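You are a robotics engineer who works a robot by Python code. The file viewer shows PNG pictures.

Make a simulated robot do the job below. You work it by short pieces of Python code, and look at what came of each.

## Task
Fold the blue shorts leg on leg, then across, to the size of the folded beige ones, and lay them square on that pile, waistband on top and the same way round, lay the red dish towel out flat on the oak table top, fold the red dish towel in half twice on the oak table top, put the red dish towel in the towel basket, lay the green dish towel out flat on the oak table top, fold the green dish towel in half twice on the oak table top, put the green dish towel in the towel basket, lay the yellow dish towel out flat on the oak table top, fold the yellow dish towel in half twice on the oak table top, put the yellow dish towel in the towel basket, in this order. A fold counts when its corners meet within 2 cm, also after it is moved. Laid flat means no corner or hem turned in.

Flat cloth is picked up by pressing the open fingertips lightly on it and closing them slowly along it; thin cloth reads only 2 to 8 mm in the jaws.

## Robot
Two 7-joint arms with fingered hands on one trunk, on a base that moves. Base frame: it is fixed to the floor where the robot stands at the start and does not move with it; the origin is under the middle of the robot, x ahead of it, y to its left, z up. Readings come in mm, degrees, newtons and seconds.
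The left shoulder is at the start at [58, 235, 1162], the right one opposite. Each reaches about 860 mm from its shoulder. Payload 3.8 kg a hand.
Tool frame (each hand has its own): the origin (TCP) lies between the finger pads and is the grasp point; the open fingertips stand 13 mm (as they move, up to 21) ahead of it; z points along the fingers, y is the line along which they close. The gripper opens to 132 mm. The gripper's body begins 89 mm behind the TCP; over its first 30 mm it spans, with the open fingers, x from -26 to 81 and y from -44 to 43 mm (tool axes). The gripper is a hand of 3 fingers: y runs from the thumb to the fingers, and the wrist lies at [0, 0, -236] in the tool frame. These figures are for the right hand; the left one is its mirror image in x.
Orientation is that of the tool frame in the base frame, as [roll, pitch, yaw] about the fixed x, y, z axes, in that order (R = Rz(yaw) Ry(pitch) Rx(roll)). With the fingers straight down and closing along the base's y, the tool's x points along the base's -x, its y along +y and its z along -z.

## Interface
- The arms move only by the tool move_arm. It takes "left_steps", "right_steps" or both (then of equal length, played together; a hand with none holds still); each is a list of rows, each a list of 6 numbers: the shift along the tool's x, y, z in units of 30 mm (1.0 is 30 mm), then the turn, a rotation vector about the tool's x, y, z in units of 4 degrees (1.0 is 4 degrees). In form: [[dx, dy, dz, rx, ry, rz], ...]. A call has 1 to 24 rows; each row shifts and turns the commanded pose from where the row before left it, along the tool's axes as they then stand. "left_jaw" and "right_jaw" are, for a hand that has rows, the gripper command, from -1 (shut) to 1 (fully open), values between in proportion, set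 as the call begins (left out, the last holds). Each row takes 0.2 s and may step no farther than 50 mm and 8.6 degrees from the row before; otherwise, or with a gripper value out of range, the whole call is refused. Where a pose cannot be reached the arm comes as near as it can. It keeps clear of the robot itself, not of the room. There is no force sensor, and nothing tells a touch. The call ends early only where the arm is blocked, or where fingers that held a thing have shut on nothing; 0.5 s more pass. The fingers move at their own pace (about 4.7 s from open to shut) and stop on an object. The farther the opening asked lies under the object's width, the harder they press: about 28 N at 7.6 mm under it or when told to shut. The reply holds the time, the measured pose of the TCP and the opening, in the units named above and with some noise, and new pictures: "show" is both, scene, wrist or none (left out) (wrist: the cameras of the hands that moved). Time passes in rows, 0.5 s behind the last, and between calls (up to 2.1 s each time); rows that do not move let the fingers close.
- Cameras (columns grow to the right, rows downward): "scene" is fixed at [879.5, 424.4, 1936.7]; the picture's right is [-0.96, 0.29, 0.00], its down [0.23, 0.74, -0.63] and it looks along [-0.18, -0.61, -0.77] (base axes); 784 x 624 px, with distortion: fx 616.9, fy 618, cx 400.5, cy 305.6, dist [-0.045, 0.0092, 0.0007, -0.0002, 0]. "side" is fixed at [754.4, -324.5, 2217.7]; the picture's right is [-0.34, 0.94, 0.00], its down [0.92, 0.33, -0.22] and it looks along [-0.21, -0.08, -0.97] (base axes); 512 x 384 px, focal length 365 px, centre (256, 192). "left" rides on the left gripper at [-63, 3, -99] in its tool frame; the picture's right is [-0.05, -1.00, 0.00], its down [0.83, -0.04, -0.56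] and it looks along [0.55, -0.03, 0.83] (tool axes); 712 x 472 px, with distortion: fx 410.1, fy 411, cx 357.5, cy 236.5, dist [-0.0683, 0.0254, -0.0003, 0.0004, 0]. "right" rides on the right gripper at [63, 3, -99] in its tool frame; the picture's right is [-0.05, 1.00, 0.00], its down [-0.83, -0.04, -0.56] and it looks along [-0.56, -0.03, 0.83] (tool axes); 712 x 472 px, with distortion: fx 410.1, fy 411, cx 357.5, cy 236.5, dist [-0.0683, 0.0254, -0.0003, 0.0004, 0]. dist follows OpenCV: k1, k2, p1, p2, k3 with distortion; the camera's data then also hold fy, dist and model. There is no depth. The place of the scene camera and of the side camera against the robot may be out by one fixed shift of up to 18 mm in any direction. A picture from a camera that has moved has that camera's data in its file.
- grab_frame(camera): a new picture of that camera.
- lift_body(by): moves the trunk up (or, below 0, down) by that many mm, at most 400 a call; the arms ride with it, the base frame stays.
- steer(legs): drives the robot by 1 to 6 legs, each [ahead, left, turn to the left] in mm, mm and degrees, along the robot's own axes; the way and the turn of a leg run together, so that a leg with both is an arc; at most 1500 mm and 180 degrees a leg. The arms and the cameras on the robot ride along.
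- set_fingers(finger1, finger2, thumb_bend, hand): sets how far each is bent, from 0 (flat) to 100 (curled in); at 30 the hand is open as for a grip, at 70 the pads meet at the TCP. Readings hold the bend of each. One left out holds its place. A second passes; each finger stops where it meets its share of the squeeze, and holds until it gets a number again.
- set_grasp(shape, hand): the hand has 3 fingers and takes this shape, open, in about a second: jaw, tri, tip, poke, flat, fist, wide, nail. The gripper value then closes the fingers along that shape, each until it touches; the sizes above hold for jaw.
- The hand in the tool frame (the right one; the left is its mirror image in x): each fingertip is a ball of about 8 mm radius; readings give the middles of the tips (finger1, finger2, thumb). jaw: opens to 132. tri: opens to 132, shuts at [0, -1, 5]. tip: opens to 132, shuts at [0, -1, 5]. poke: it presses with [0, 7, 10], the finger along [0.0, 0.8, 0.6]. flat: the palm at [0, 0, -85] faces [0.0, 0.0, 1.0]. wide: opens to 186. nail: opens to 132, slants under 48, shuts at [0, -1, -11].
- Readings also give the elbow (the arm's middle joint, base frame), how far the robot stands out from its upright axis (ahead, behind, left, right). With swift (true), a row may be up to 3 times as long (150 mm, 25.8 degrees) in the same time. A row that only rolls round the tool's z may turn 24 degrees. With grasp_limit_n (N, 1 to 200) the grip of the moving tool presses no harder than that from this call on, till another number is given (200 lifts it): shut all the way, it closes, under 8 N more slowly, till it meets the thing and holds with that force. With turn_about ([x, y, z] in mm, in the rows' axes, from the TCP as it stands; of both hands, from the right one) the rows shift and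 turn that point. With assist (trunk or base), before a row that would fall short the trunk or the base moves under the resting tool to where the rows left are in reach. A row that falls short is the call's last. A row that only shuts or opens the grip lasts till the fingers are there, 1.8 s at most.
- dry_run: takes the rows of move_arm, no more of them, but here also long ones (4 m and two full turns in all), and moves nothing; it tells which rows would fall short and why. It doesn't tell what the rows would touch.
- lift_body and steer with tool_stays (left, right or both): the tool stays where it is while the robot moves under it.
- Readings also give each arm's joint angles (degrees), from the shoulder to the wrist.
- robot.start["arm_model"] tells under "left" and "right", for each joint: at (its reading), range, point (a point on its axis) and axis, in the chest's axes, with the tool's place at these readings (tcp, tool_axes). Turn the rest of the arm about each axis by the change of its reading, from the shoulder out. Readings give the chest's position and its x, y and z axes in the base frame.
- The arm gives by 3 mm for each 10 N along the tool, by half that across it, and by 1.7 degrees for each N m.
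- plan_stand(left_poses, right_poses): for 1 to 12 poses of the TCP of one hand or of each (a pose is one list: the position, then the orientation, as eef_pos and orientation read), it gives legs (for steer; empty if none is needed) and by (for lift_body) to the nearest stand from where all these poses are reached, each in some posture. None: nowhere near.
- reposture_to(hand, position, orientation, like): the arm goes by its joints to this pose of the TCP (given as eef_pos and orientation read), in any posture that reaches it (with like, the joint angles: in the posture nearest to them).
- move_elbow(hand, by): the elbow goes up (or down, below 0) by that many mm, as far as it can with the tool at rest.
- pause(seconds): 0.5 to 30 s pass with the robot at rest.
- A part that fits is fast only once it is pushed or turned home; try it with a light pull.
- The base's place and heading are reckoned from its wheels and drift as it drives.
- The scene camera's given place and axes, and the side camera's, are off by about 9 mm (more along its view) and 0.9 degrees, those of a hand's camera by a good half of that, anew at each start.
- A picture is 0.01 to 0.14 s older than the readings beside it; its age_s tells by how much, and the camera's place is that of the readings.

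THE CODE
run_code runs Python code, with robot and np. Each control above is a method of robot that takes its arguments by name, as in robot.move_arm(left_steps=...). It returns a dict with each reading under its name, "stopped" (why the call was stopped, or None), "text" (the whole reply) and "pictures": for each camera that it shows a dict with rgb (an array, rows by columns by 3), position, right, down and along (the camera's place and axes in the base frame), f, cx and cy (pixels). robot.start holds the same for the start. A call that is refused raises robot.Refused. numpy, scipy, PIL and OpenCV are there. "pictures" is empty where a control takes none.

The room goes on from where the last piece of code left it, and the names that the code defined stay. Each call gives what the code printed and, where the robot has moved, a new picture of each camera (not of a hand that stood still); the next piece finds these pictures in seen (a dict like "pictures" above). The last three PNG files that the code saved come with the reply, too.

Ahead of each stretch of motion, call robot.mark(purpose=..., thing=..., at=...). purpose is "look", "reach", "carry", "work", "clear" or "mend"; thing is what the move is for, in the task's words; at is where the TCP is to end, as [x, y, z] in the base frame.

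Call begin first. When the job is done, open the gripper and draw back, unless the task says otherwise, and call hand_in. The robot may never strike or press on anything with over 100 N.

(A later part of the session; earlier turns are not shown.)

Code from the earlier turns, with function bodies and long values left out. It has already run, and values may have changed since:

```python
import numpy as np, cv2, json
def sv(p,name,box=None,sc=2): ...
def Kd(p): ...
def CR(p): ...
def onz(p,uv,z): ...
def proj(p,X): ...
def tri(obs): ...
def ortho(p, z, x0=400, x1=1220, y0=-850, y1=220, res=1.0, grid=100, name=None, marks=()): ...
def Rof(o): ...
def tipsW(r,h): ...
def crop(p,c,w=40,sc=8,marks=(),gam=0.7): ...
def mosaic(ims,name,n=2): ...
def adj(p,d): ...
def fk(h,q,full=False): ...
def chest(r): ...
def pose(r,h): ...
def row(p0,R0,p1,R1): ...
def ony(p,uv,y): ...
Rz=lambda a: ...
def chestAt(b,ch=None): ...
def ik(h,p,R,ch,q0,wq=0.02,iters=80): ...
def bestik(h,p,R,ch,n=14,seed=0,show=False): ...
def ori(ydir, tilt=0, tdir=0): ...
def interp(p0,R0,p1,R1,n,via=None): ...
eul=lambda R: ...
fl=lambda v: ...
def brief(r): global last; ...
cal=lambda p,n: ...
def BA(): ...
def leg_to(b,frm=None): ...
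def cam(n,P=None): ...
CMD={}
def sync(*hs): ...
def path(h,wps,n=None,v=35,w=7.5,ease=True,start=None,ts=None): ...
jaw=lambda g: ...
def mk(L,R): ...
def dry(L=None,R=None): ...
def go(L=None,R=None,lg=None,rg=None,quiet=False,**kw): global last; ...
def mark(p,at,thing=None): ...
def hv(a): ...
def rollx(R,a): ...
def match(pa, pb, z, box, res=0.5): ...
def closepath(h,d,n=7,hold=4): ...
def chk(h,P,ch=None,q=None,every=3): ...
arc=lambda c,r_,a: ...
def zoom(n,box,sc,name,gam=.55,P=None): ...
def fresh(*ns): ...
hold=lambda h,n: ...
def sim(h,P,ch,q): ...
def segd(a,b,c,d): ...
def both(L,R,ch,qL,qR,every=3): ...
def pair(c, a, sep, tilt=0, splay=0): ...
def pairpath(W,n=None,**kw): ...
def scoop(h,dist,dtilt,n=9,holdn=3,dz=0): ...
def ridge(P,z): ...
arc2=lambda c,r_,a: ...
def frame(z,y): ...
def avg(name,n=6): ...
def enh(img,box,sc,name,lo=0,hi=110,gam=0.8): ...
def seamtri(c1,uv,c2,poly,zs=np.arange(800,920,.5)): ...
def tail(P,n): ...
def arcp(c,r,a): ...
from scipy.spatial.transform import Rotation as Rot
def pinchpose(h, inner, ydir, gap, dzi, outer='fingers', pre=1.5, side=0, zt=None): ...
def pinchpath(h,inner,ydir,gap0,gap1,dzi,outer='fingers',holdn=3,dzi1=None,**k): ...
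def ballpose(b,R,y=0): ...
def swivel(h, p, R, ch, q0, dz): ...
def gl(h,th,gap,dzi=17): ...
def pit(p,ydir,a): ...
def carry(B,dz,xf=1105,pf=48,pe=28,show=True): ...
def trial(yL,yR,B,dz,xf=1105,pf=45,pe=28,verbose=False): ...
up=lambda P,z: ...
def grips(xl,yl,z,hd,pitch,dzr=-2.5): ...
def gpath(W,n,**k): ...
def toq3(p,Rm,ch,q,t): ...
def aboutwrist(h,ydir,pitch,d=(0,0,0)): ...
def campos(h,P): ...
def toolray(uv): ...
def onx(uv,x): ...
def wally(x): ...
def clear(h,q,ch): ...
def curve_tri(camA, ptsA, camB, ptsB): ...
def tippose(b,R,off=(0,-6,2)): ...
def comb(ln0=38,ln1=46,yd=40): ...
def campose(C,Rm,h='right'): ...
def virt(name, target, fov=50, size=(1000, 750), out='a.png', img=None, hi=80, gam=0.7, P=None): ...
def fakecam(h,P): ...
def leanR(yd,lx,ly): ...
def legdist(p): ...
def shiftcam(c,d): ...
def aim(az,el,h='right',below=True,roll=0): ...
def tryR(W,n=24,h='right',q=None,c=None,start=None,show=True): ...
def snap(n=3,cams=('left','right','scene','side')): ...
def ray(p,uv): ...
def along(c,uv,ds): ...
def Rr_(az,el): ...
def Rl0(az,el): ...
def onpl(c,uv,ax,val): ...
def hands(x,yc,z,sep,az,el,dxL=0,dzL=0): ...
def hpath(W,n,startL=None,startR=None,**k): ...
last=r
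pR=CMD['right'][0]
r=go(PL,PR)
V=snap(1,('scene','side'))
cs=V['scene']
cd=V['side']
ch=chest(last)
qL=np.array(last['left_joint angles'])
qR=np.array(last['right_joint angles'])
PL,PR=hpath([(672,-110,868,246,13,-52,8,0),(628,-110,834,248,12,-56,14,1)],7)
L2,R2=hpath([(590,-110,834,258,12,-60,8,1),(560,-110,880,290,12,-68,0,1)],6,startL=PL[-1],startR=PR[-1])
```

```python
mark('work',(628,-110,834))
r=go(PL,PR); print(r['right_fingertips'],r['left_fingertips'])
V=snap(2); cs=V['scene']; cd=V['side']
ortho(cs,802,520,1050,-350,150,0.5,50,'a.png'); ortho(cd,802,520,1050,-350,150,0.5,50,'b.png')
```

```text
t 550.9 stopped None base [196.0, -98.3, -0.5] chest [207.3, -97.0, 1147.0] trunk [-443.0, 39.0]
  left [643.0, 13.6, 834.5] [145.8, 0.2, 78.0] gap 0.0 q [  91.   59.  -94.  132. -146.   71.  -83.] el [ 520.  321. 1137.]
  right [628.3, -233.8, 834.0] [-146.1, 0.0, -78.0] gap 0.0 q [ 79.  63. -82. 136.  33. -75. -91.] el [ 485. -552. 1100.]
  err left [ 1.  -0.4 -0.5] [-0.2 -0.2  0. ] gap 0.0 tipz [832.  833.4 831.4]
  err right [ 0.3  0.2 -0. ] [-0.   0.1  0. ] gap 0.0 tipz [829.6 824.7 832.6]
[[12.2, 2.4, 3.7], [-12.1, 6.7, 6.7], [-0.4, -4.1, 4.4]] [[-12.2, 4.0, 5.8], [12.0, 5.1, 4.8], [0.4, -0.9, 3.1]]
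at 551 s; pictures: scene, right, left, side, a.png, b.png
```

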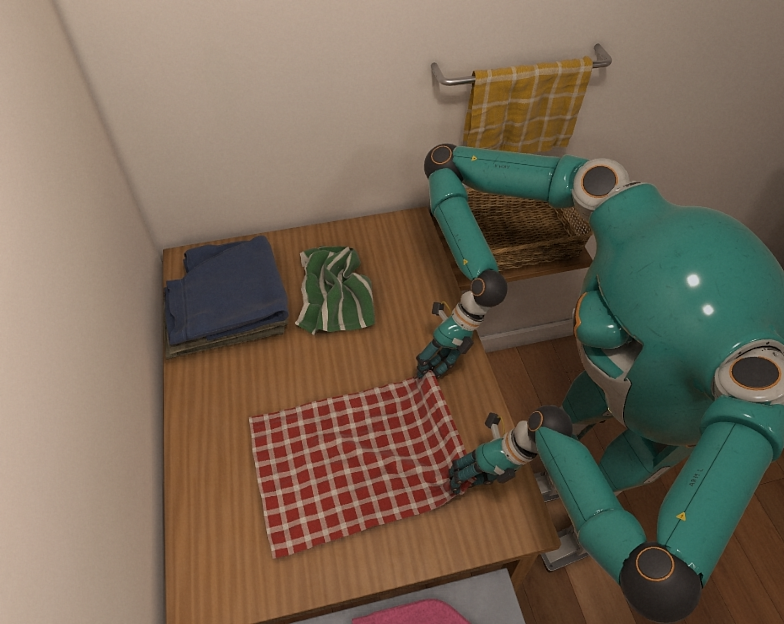

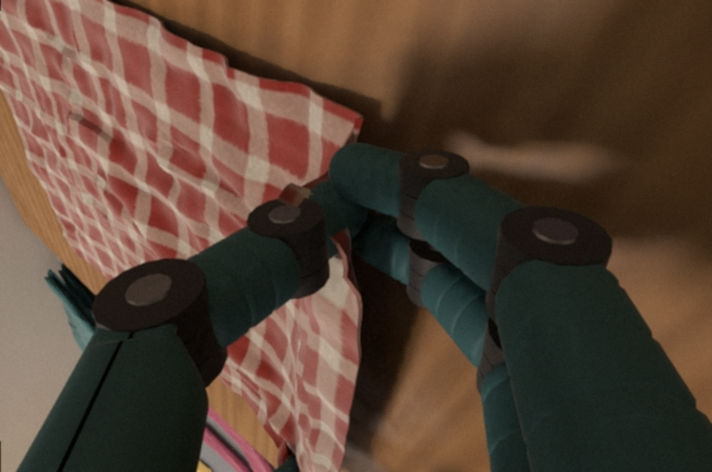

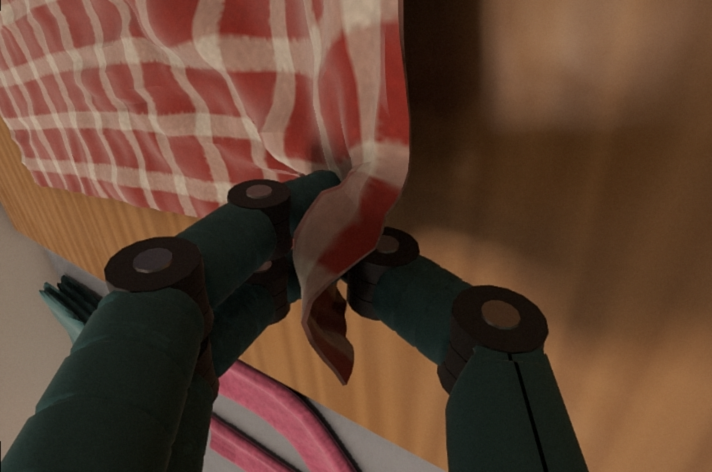

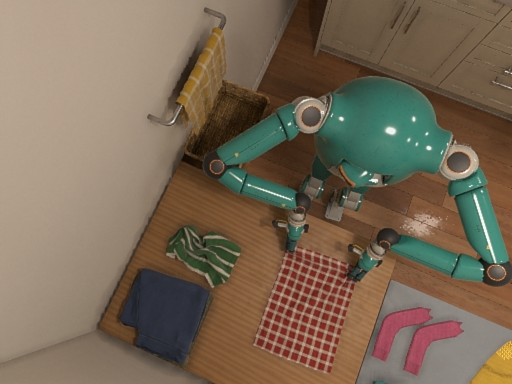

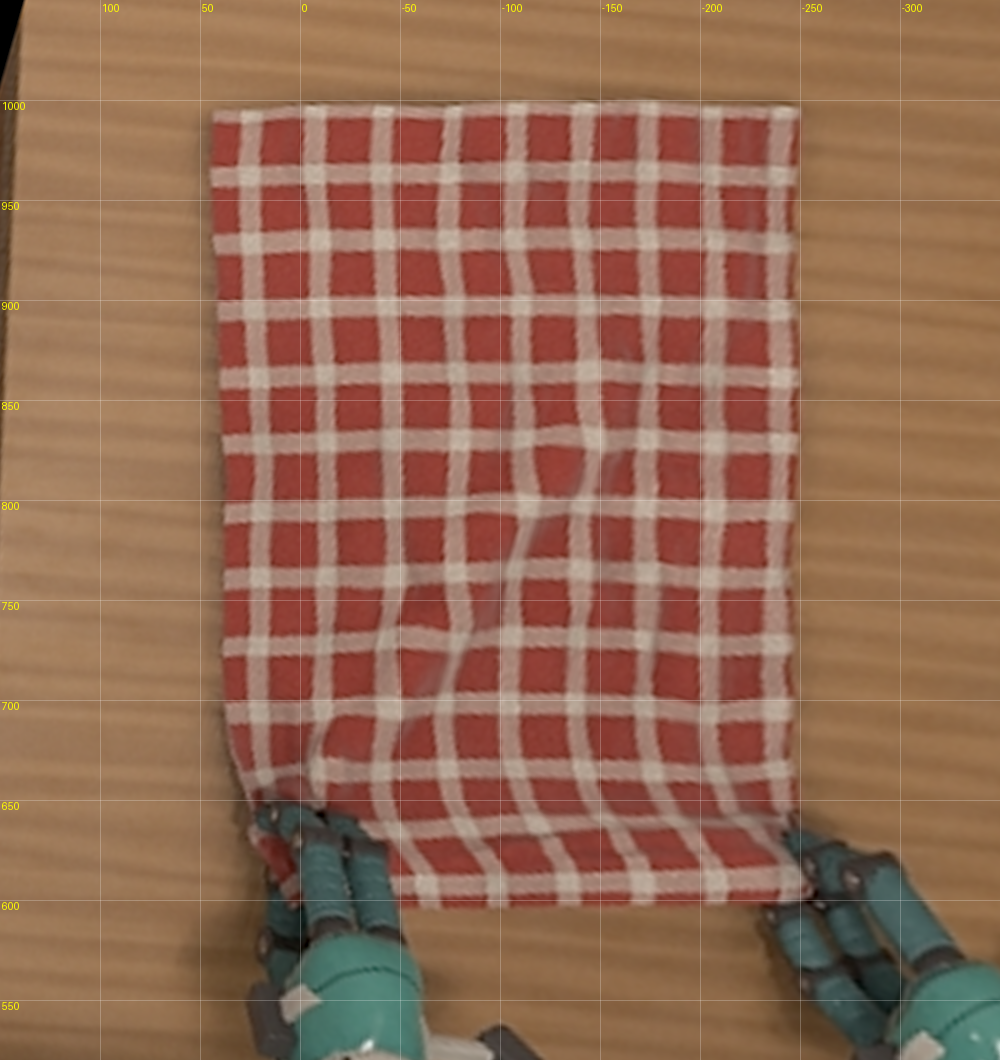

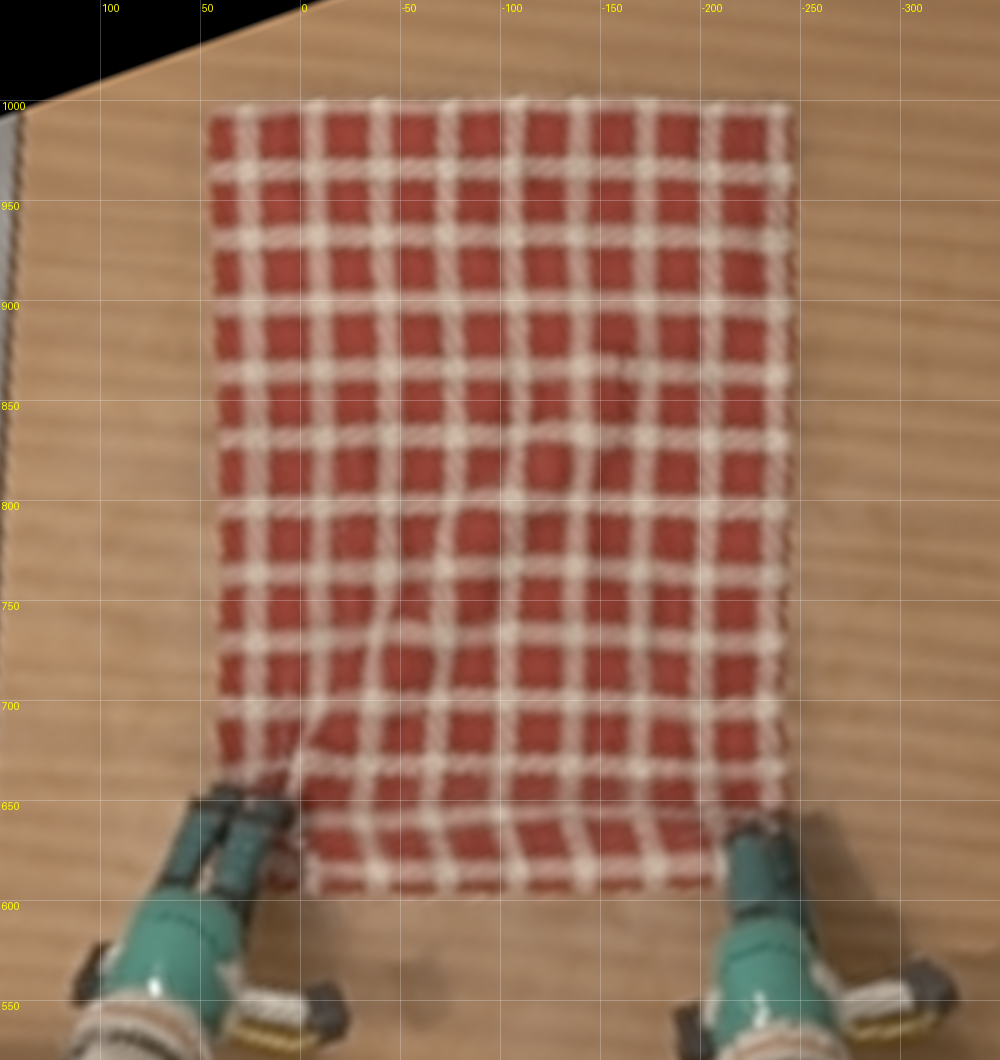

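```python
PL,PR=hpath([(602,-109,833,257,12,-60,17,1)],4)
r=go(PL,PR); print(r['right_fingertips'],r['left_fingertips'])
V=snap(2); cs=V['scene']; cd=V['side']
ortho(cs,802,520,1050,-350,150,0.5,50,'a.png')
```

```text
t 552.1 stopped None base [196.0, -98.3, -0.5] chest [207.2, -97.0, 1147.0] trunk [-443.0, 39.0]
  left [619.4, 18.1, 834.5] [149.8, 0.3, 77.7] gap 0.0 q [  92.   60.  -94.  135. -141.   72.  -84.] el [ 518.  325. 1142.]
  right [602.4, -236.0, 832.8] [-149.9, 0.0, -77.7] gap 0.0 q [ 79.  64. -82. 139.  37. -77. -91.] el [ 484. -553. 1103.]
  err left [ 0.4 -1.4  0.5] [-0.3 -0.1 -0.3] gap 0.0 tipz [831.6 832.7 831.4]
  err right [ 0.4  1.5 -0.2] [ 0.  -0.1  0.3] gap 0.0 tipz [828.4 823.6 831.3]
[[12.2, 2.4, 3.7], [-12.1, 6.7, 6.7], [-0.4, -5.0, 4.6]] [[-12.2, 4.0, 5.8], [12.0, 4.3, 4.5], [0.4, -0.9, 3.1]]
at 553 s; pictures: scene, right, left, side, a.png
```

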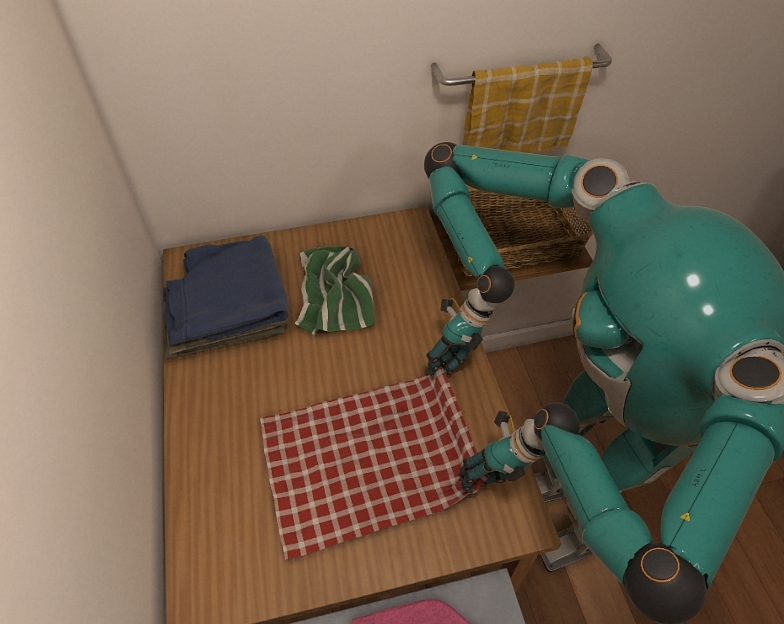

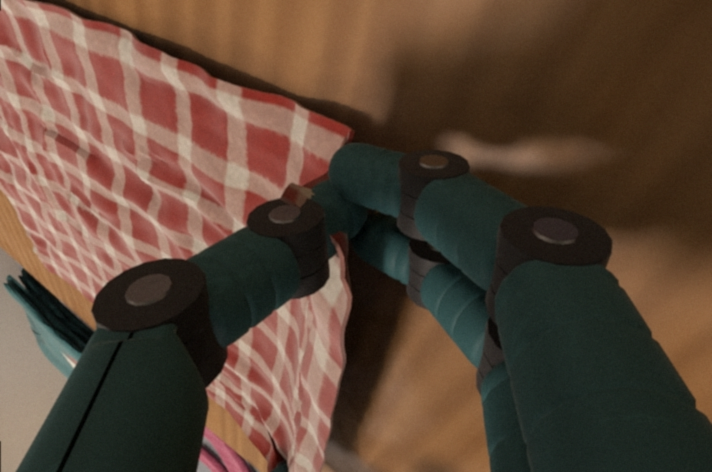

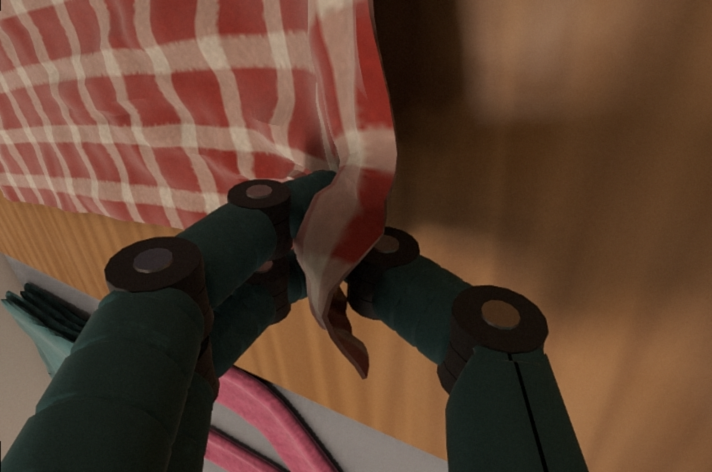

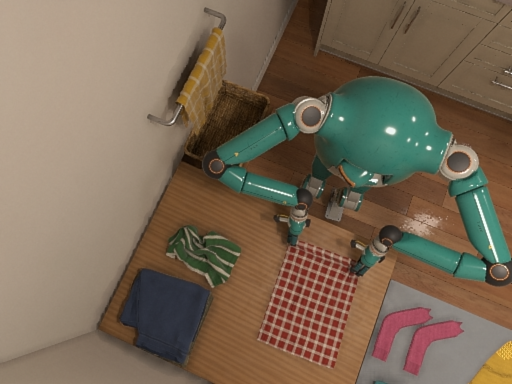

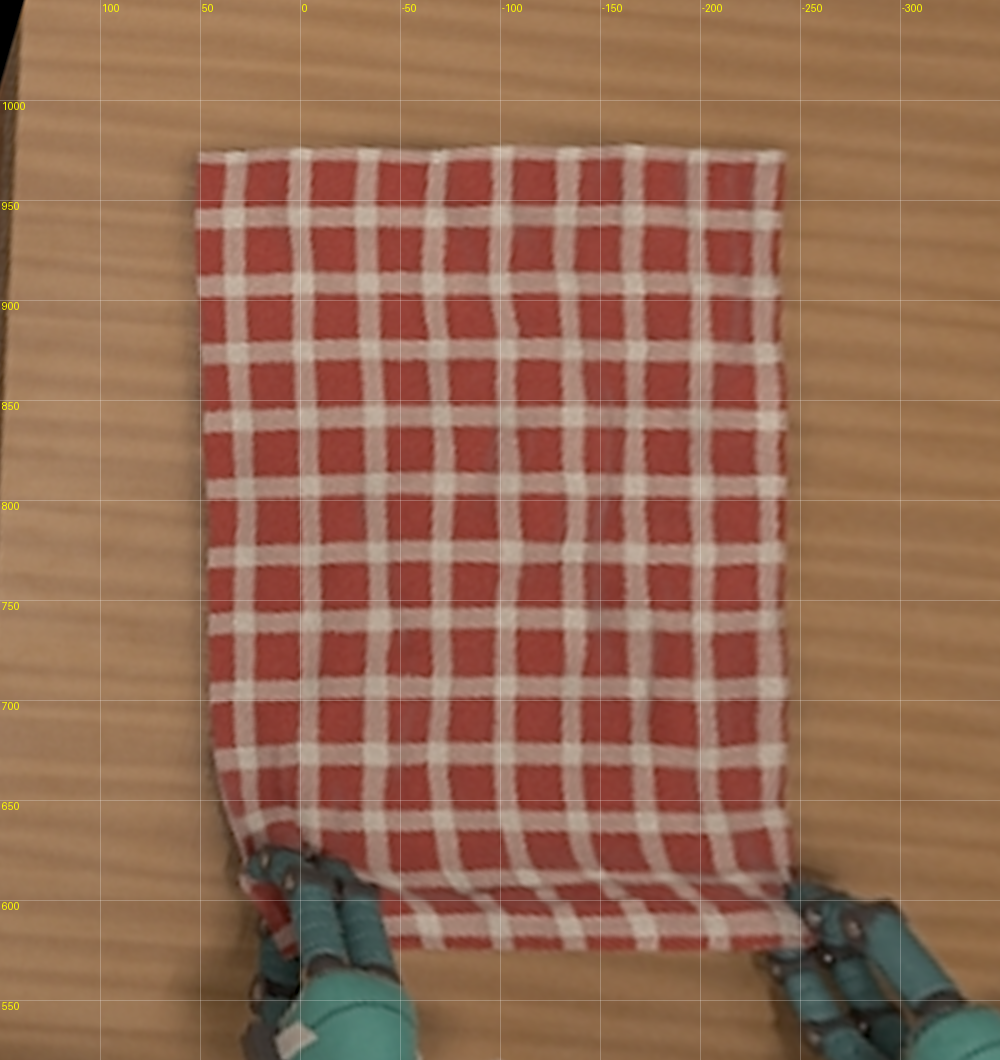

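```python
ch=chest(last); qL=np.array(last['left_joint angles']); qR=np.array(last['right_joint angles'])
W=[(602,-109,834,252,12,-61,17,1),(598,-109,834,252,12,-66,16,2),(580,-108,826,256,10,-78,10,3),(556,-107,817,260,8,-86,0,4),(538,-107,817,264,8,-88,-4,4),(536,-107,850,280,6,-88,-4,4)]
PL,PR=hpath(W,13,ts=[2,4,6.5,9,11,13],ease=False)
both(PL,PR,ch,qL,qR,3); print([clear('right',a[1],ch) for a in sim('right',PR,ch,qR)][::2])
if dry(PL,PR):
    mark('clear',(536,-107,850))
    r=go(PL,PR,lg=22,rg=22)
    V=snap(2); cs=V['scene']; cd=V['side']
    ortho(cs,802,520,1050,-350,150,0.5,50,'a.png'); enh(cs['rgb'],(400,350,520,520),6,'b.png',0,200,0.8)
```

```text
0 L 0 [619.  18. 834.] [  92.   60.  -94.  135. -140.   73.  -84.] R 0 [ 602. -236.  834.] [ 79.  64. -82. 139.  38. -77. -91.] elR [ 485. -552. 1105.] d 300
3 L 0 [614.  17. 836.] [  94.   59.  -93.  133. -131.   71.  -87.] R 0 [ 598. -235.  834.] [ 82.  63. -81. 137.  47. -77. -94.] elR [ 491. -547. 1114.] d 291
6 L 0 [584.  21. 827.] [  96.   58.  -92.  128. -113.   71.  -93.] R 0 [ 576. -236.  824.] [ 84.  61. -80. 131.  64. -78. -98.] elR [ 502. -534. 1119.] d 271
9 L 0 [542.  24. 821.] [  96.   57.  -92.  130. -106.   72.  -91.] R 0 [ 545. -238.  817.] [ 84.  60. -80. 130.  71. -79. -97.] elR [ 505. -531. 1115.] d 265
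12 L 0 [532.  33. 854.] [  99.   61.  -90.  134. -101.   74.  -90.] R 0 [ 536. -247.  850.] [ 87.  63. -78. 134.  77. -81. -96.] elR [ 499. -541. 1137.] d 282
[(134, 178, 476), (135, 182, 480), (139, 189, 487), (148, 197, 495), (154, 202, 500), (152, 200, 499), (134, 190, 491)]
every row is in reach
t 556.3 stopped None base [196.0, -98.3, -0.5] chest [207.3, -97.1, 1147.3] trunk [-443.0, 39.0]
  left [533.1, 33.0, 854.6] [178.1, 0.1, 83.9] gap 23.0 q [  99.   61.  -90.  134. -100.   74.  -91.] el [ 521.  320. 1178.]
  right [536.3, -247.5, 849.5] [-178.2, 0.0, -83.7] gap 21.8 q [ 87.  64. -78. 134.  77. -81. -96.] el [ 499. -541. 1139.]
  err left [1.1 0.  0.6] [-0.1  0.1 -0.1] gap 23.0 tipz [850.2 850.1 849.7]
  err right [ 0.3 -0.5 -0.5] [-0.   0.2  0.3] gap 21.8 tipz [842.5 842.8 846. ]
at 556 s; pictures: scene, right, left, side, a.png, b.png
```

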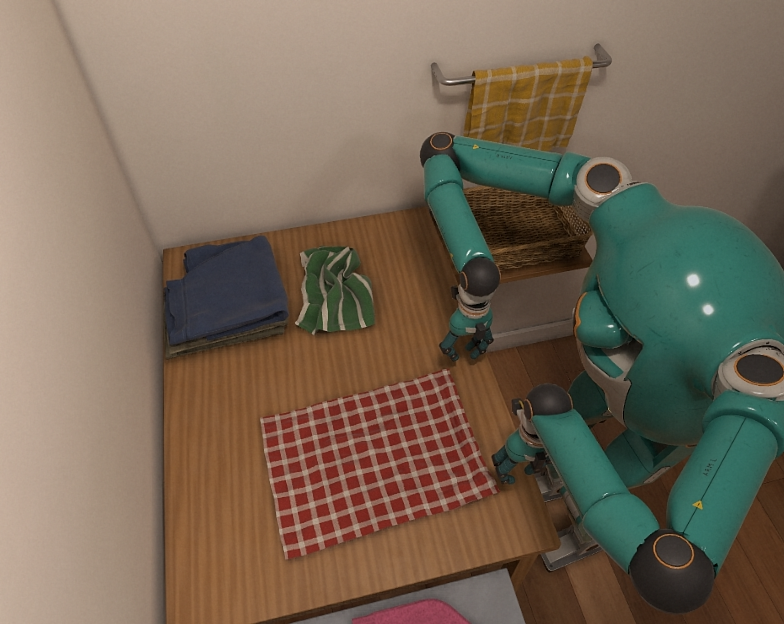

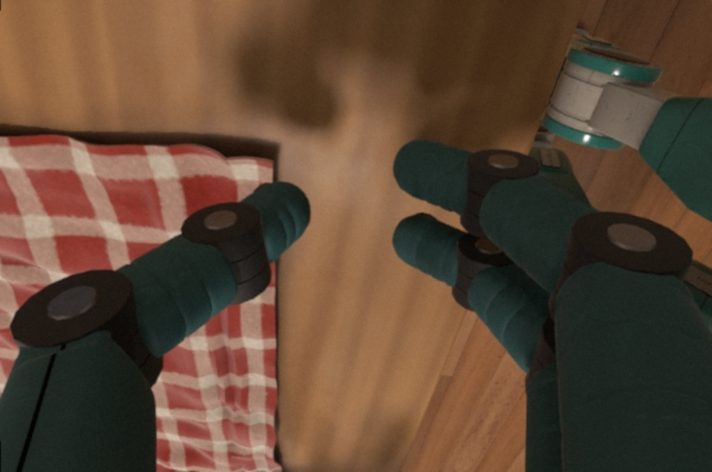

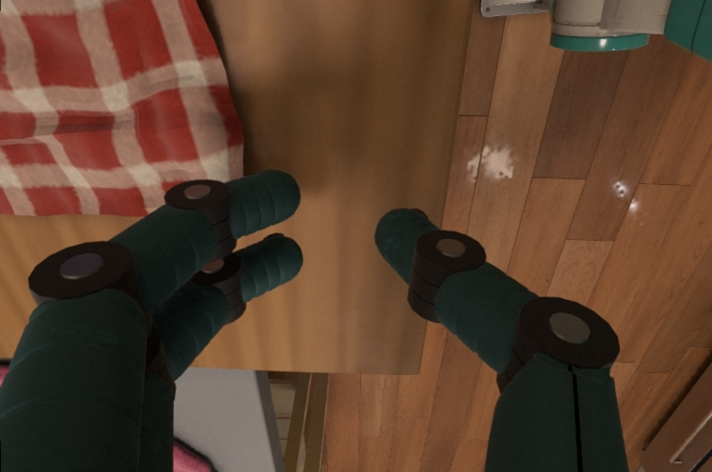

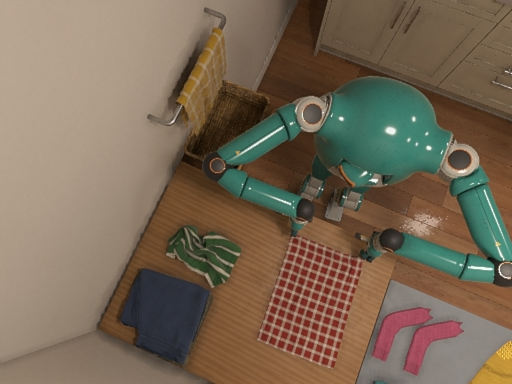

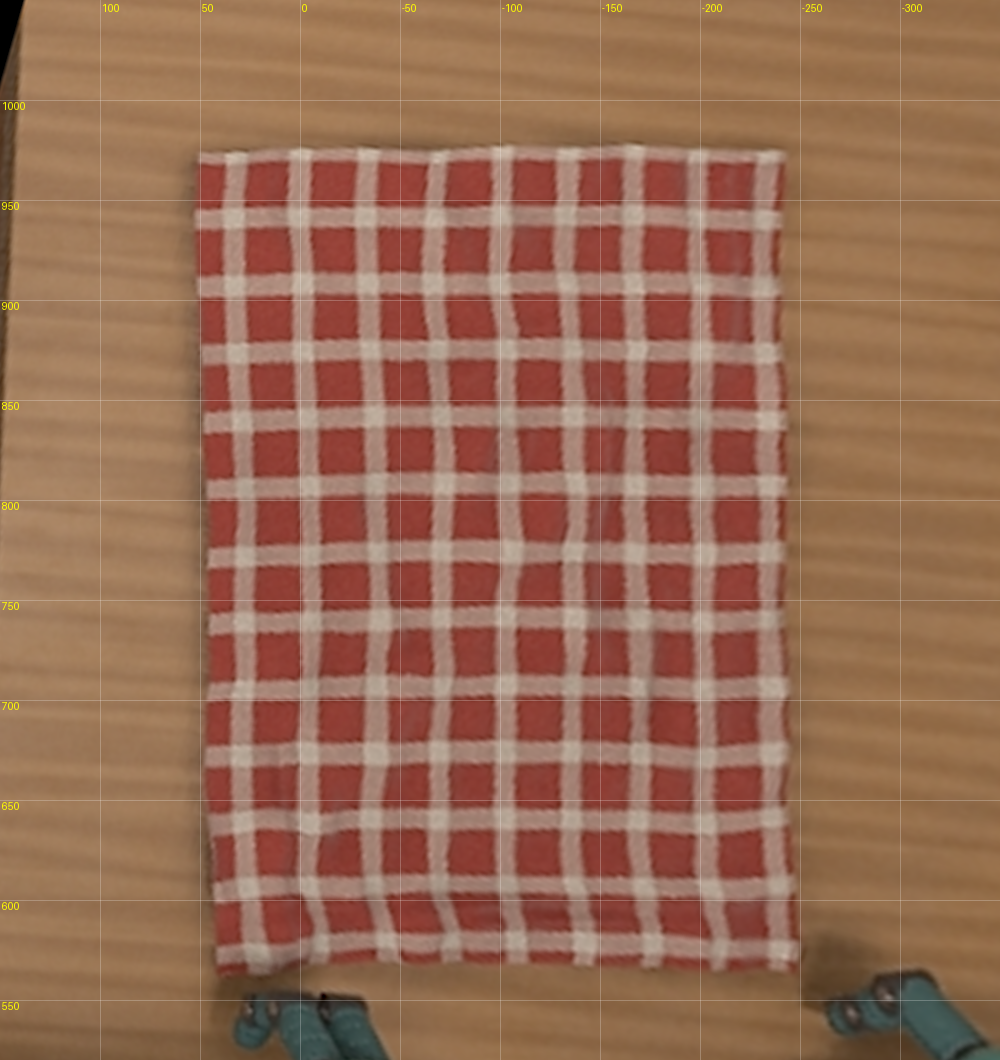

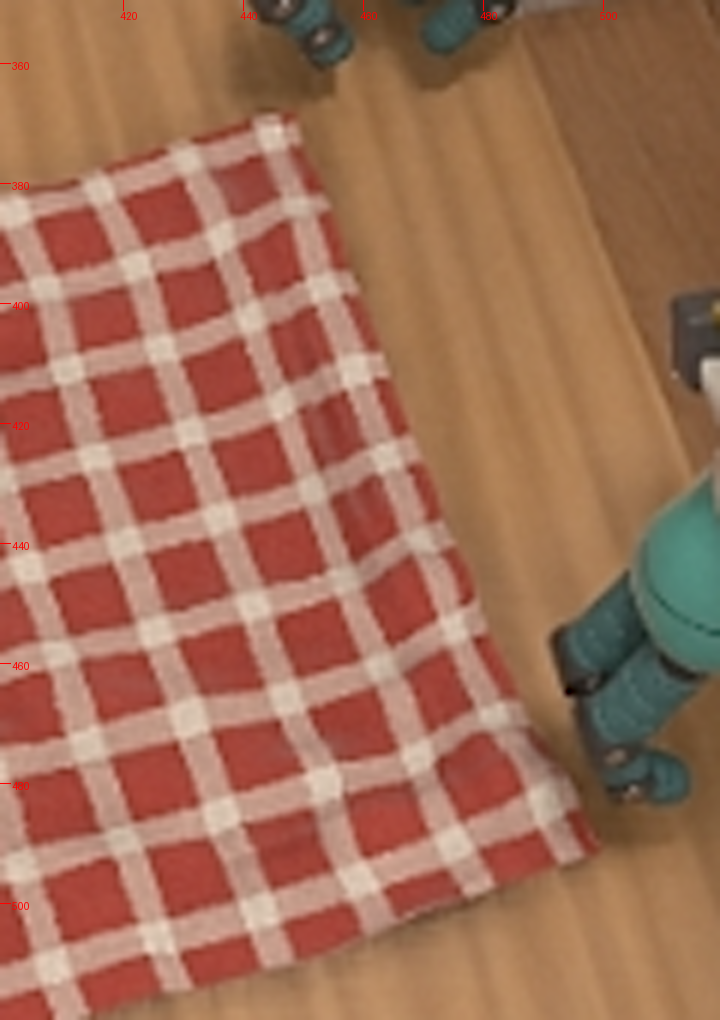

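```python
ch=chest(last); qL=np.array(last['left_joint angles']); qR=np.array(last['right_joint angles'])
RLv=ori(0); RRv=ori(180)
PL=path('left',[((552,-18,846),RLv),((557,-26,816.5),RLv),((557,-26,816),RLv),((562,-15,865),RLv)],n=10,ts=[3.5,6,7,10],ease=False)
PR=path('right',[((552,-175,846),RRv),((556,-168,812.5),RRv),((556,-168,812),RRv),((562,-185,865),RRv)],n=10,ts=[3.5,6,7,10],ease=False)
if dry(PL,PR):
    mark('work',(557,-100,815))
    r=go(PL,PR)
    V=snap(3,('scene','side')); cs=V['scene']; cd=V['side']
    ortho(cs,802,520,1050,-350,150,0.5,50,'a.png')
```

```text
every row is in reach
t 558.8 stopped None base [196.0, -98.3, -0.5] chest [207.0, -97.1, 1147.4] trunk [-443.0, 39.0]
  left [562.7, -14.3, 864.8] [-179.9, 0.1, 90.0] gap 23.0 q [101.  52. -87. 123. -94.  76. -88.] el [ 546.  275. 1177.]
  right [562.7, -185.0, 864.6] [179.9, 0.0, -89.9] gap 21.8 q [ 91.  51. -76. 122.  83. -85. -89.] el [ 538. -481. 1131.]
  err left [ 0.7  0.7 -0.2] [-0.1  0.1 -0. ] gap 23.0 tipz [859.7 859.6 860.6]
  err right [ 0.7  0.  -0.4] [-0.   0.1  0.1] gap 21.8 tipz [859.2 858.5 860.5]
at 559 s; pictures: scene, right, left, side, a.png
```

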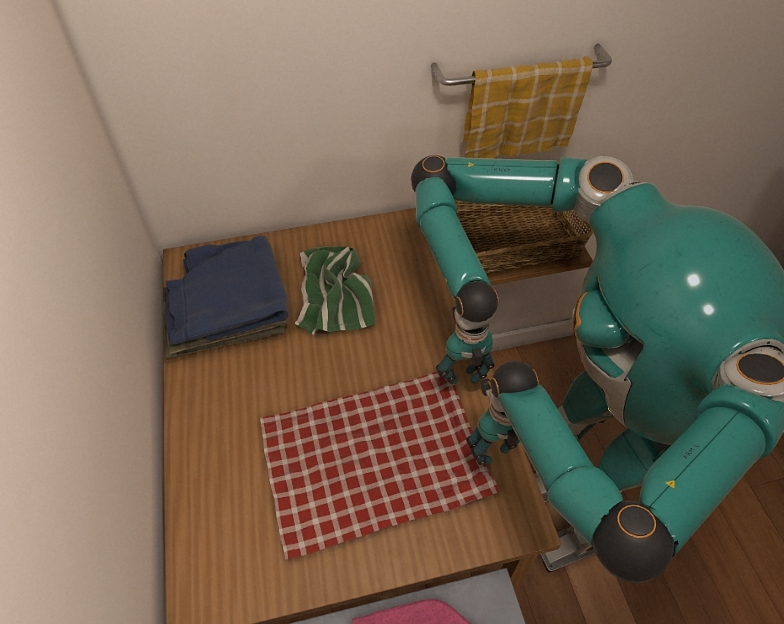

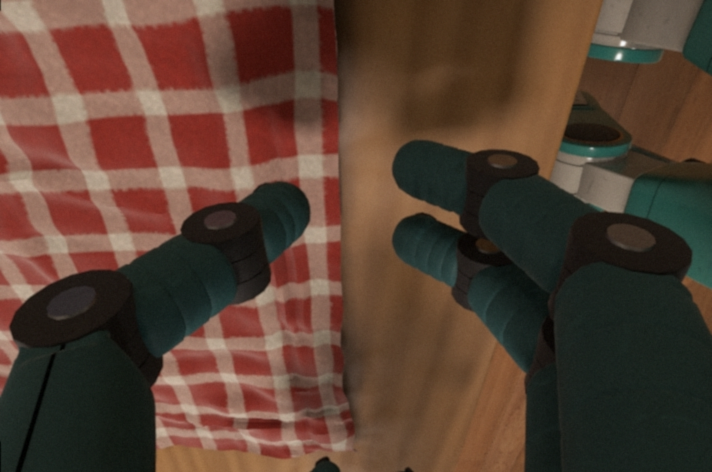

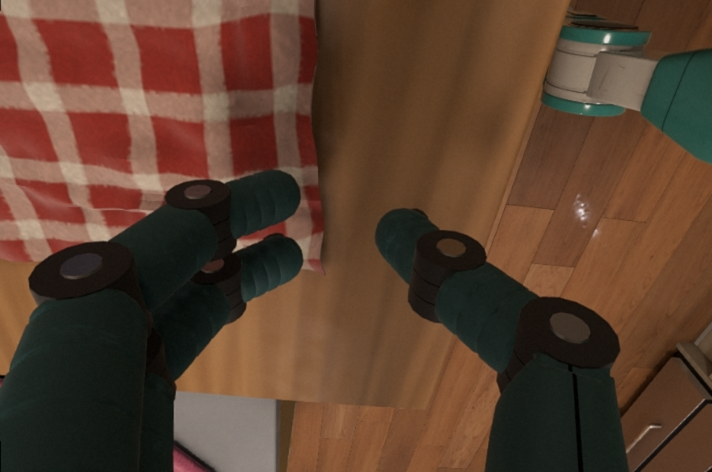

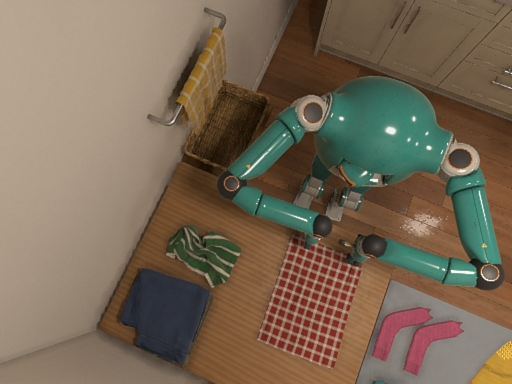

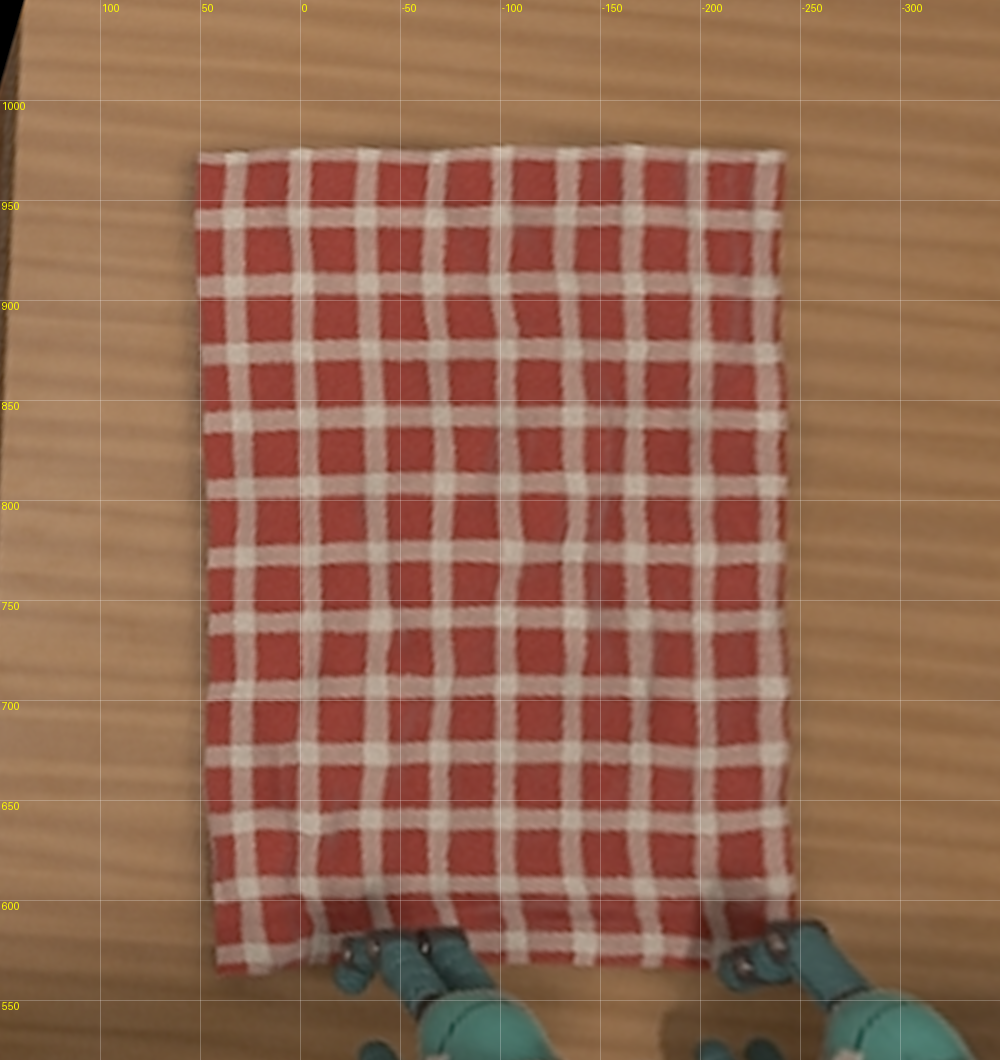

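```python
PL=path('left',[((680,12,875),RLv),((769,24,852),RLv)],n=7)
PR=path('right',[((680,-210,875),RRv),((769,-222,850),RRv)],n=7)
mark('reach',(769,-100,815))
r=go(PL,PR,lg=50,rg=50)
V=snap(2); cl=V['left']; cr=V['right']
ortho(cl,804,690,850,-50,80,0.16,10,'a.png'); ortho(cr,800,690,850,-280,-150,0.16,10,'b.png')
```

```text
t 560.9 stopped None base [196.0, -98.3, -0.5] chest [206.9, -97.4, 1147.8] trunk [-443.0, 39.0]
  left [770.1, 24.7, 852.6] [-179.8, 0.1, 90.0] gap 49.5 q [  99.   43.  -85.   73.  -86.   77. -130.] el [ 563.  231. 1152.]
  right [770.2, -222.5, 849.2] [179.8, -0.2, -89.9] gap 49.1 q [  94.   41.  -75.   72.   87.  -83. -130.] el [ 558. -428. 1123.]
  err left [1.1 0.7 0.6] [-0.1  0.2 -0. ] gap 49.5 tipz [847.7 847.1 848.9]
  err right [ 1.2 -0.5 -0.8] [-0.2  0.2  0.1] gap 49.1 tipz [843.4 843.  845.4]
at 561 s; pictures: scene, right, left, side, a.png, b.png
```

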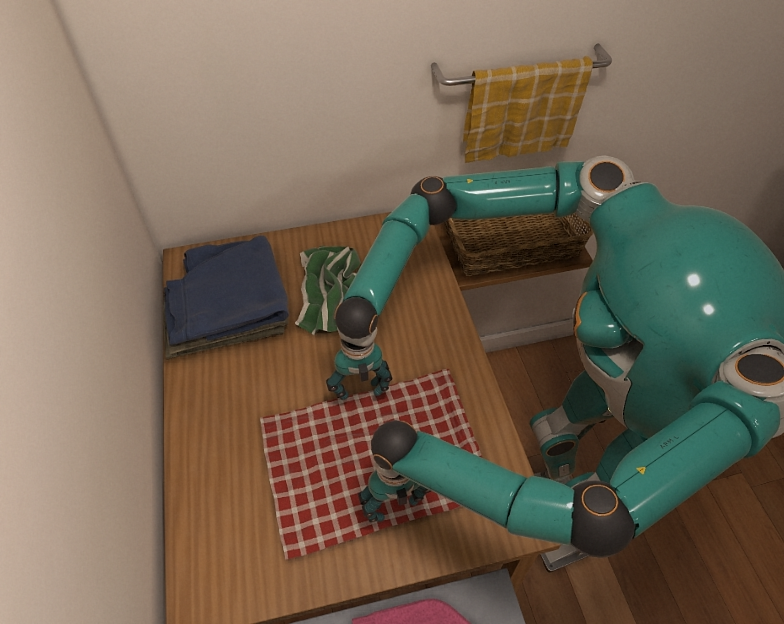

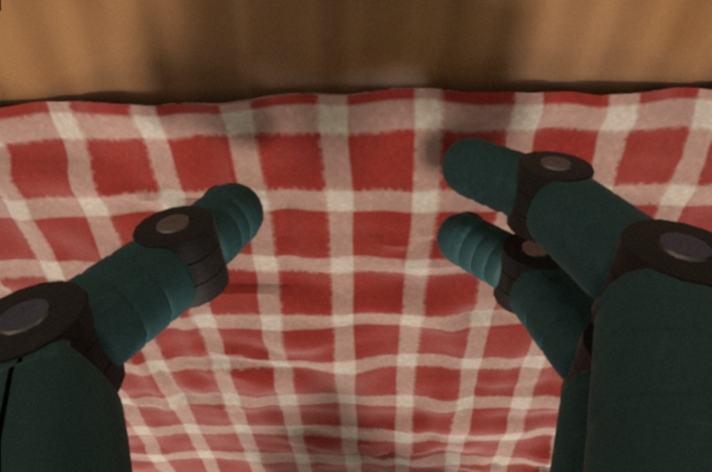

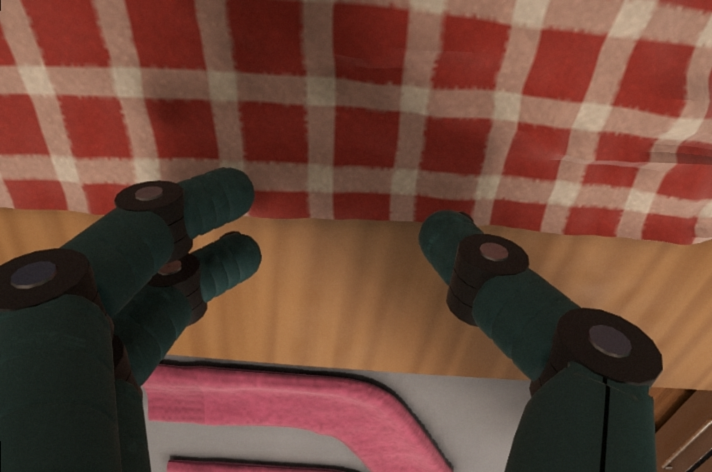

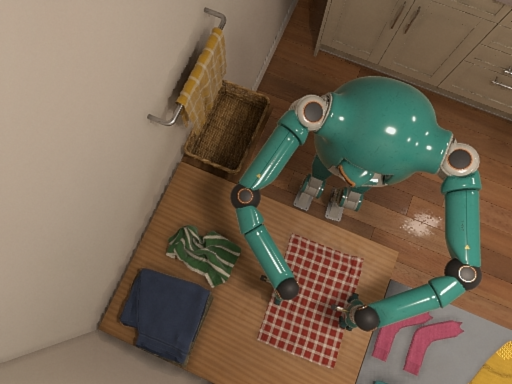

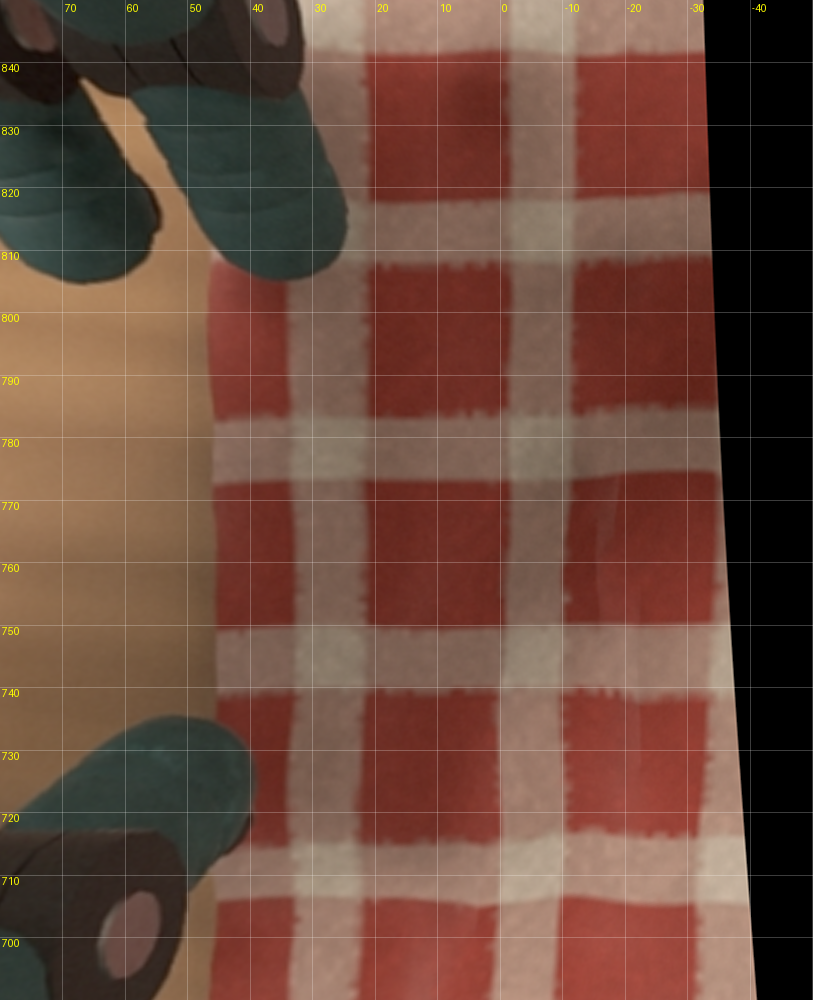

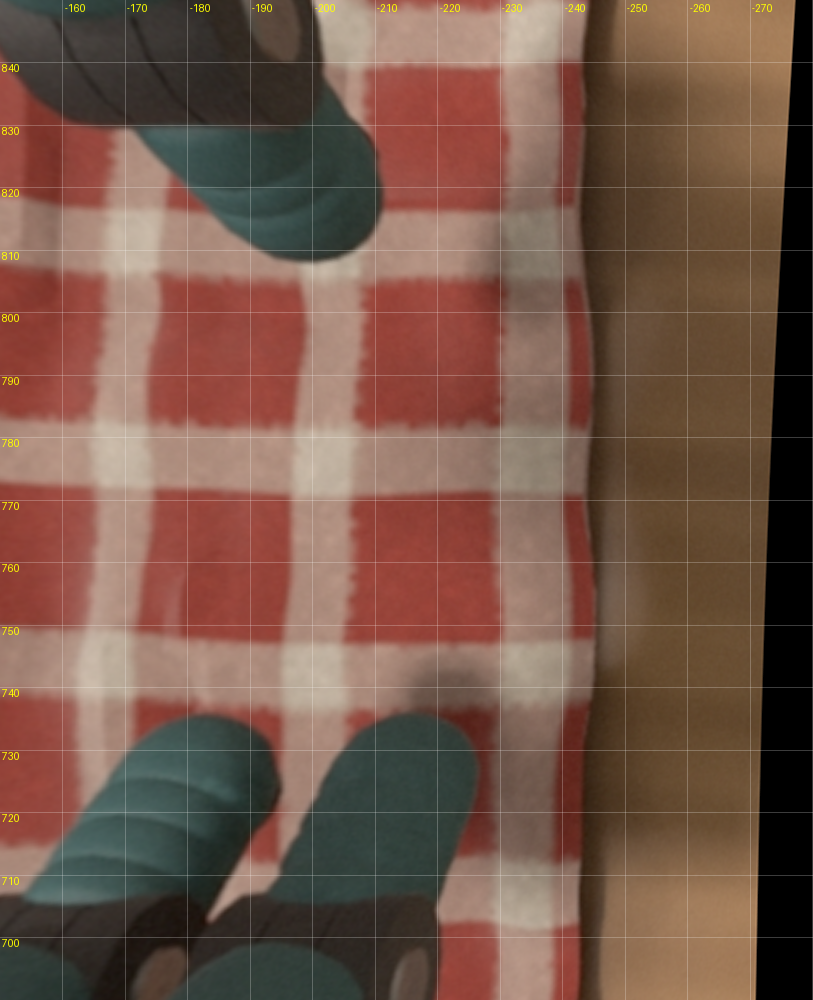

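```python
def level(R,deg):  # turn about tool x so that the thumb (-y) goes down by deg
    R2=R@Rot.from_euler('x',deg,degrees=True).as_matrix()
    if (R2[2,1]-R[2,1])*deg<0: R2=R@Rot.from_euler('x',-deg,degrees=True).as_matrix()
    return R2
RL1=level(RLv,1.2); RR1=level(RRv,1.6)
PL=path('left',[((773,22,815.0),RL1)],n=4); PR=path('right',[((770,-222,811.5),RR1)],n=4)
r=go(PL,PR); print(r['left_fingertips'],r['right_fingertips'])
V=snap(2,('left','right')); cl=V['left']; cr=V['right']
ortho(cl,807,700,840,-40,70,0.14,10,'a.png'); ortho(cr,803,700,840,-270,-160,0.14,10,'b.png')
```

```text
t 562.2 stopped None base [196.0, -98.3, -0.5] chest [207.3, -97.2, 1146.8] trunk [-443.0, 39.0]
  left [774.0, 22.9, 815.7] [178.9, 0.1, 90.0] gap 49.9 q [  97.   41.  -86.   71.  -88.   74. -129.] el [ 564.  225. 1132.]
  right [770.4, -222.1, 811.4] [178.6, 0.0, -89.9] gap 49.1 q [  92.   39.  -77.   68.   87.  -80. -132.] el [ 559. -420. 1105.]
  err left [1.  0.9 0.7] [-0.1  0.1 -0. ] gap 49.9 tipz [811.6 810.9 811.2]
  err right [ 0.4 -0.1 -0.1] [ 0.  -0.2  0.1] gap 49.1 tipz [806.2 805.9 806.9]
[[-13.1, 33.2, 4.8], [11.7, 32.8, 5.4], [0.3, -34.0, 3.8]] [[12.3, 33.0, 6.0], [-12.3, 33.4, 6.3], [0.0, -33.7, 3.7]]
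at 562 s; pictures: scene, right, left, side, a.png, b.png
```

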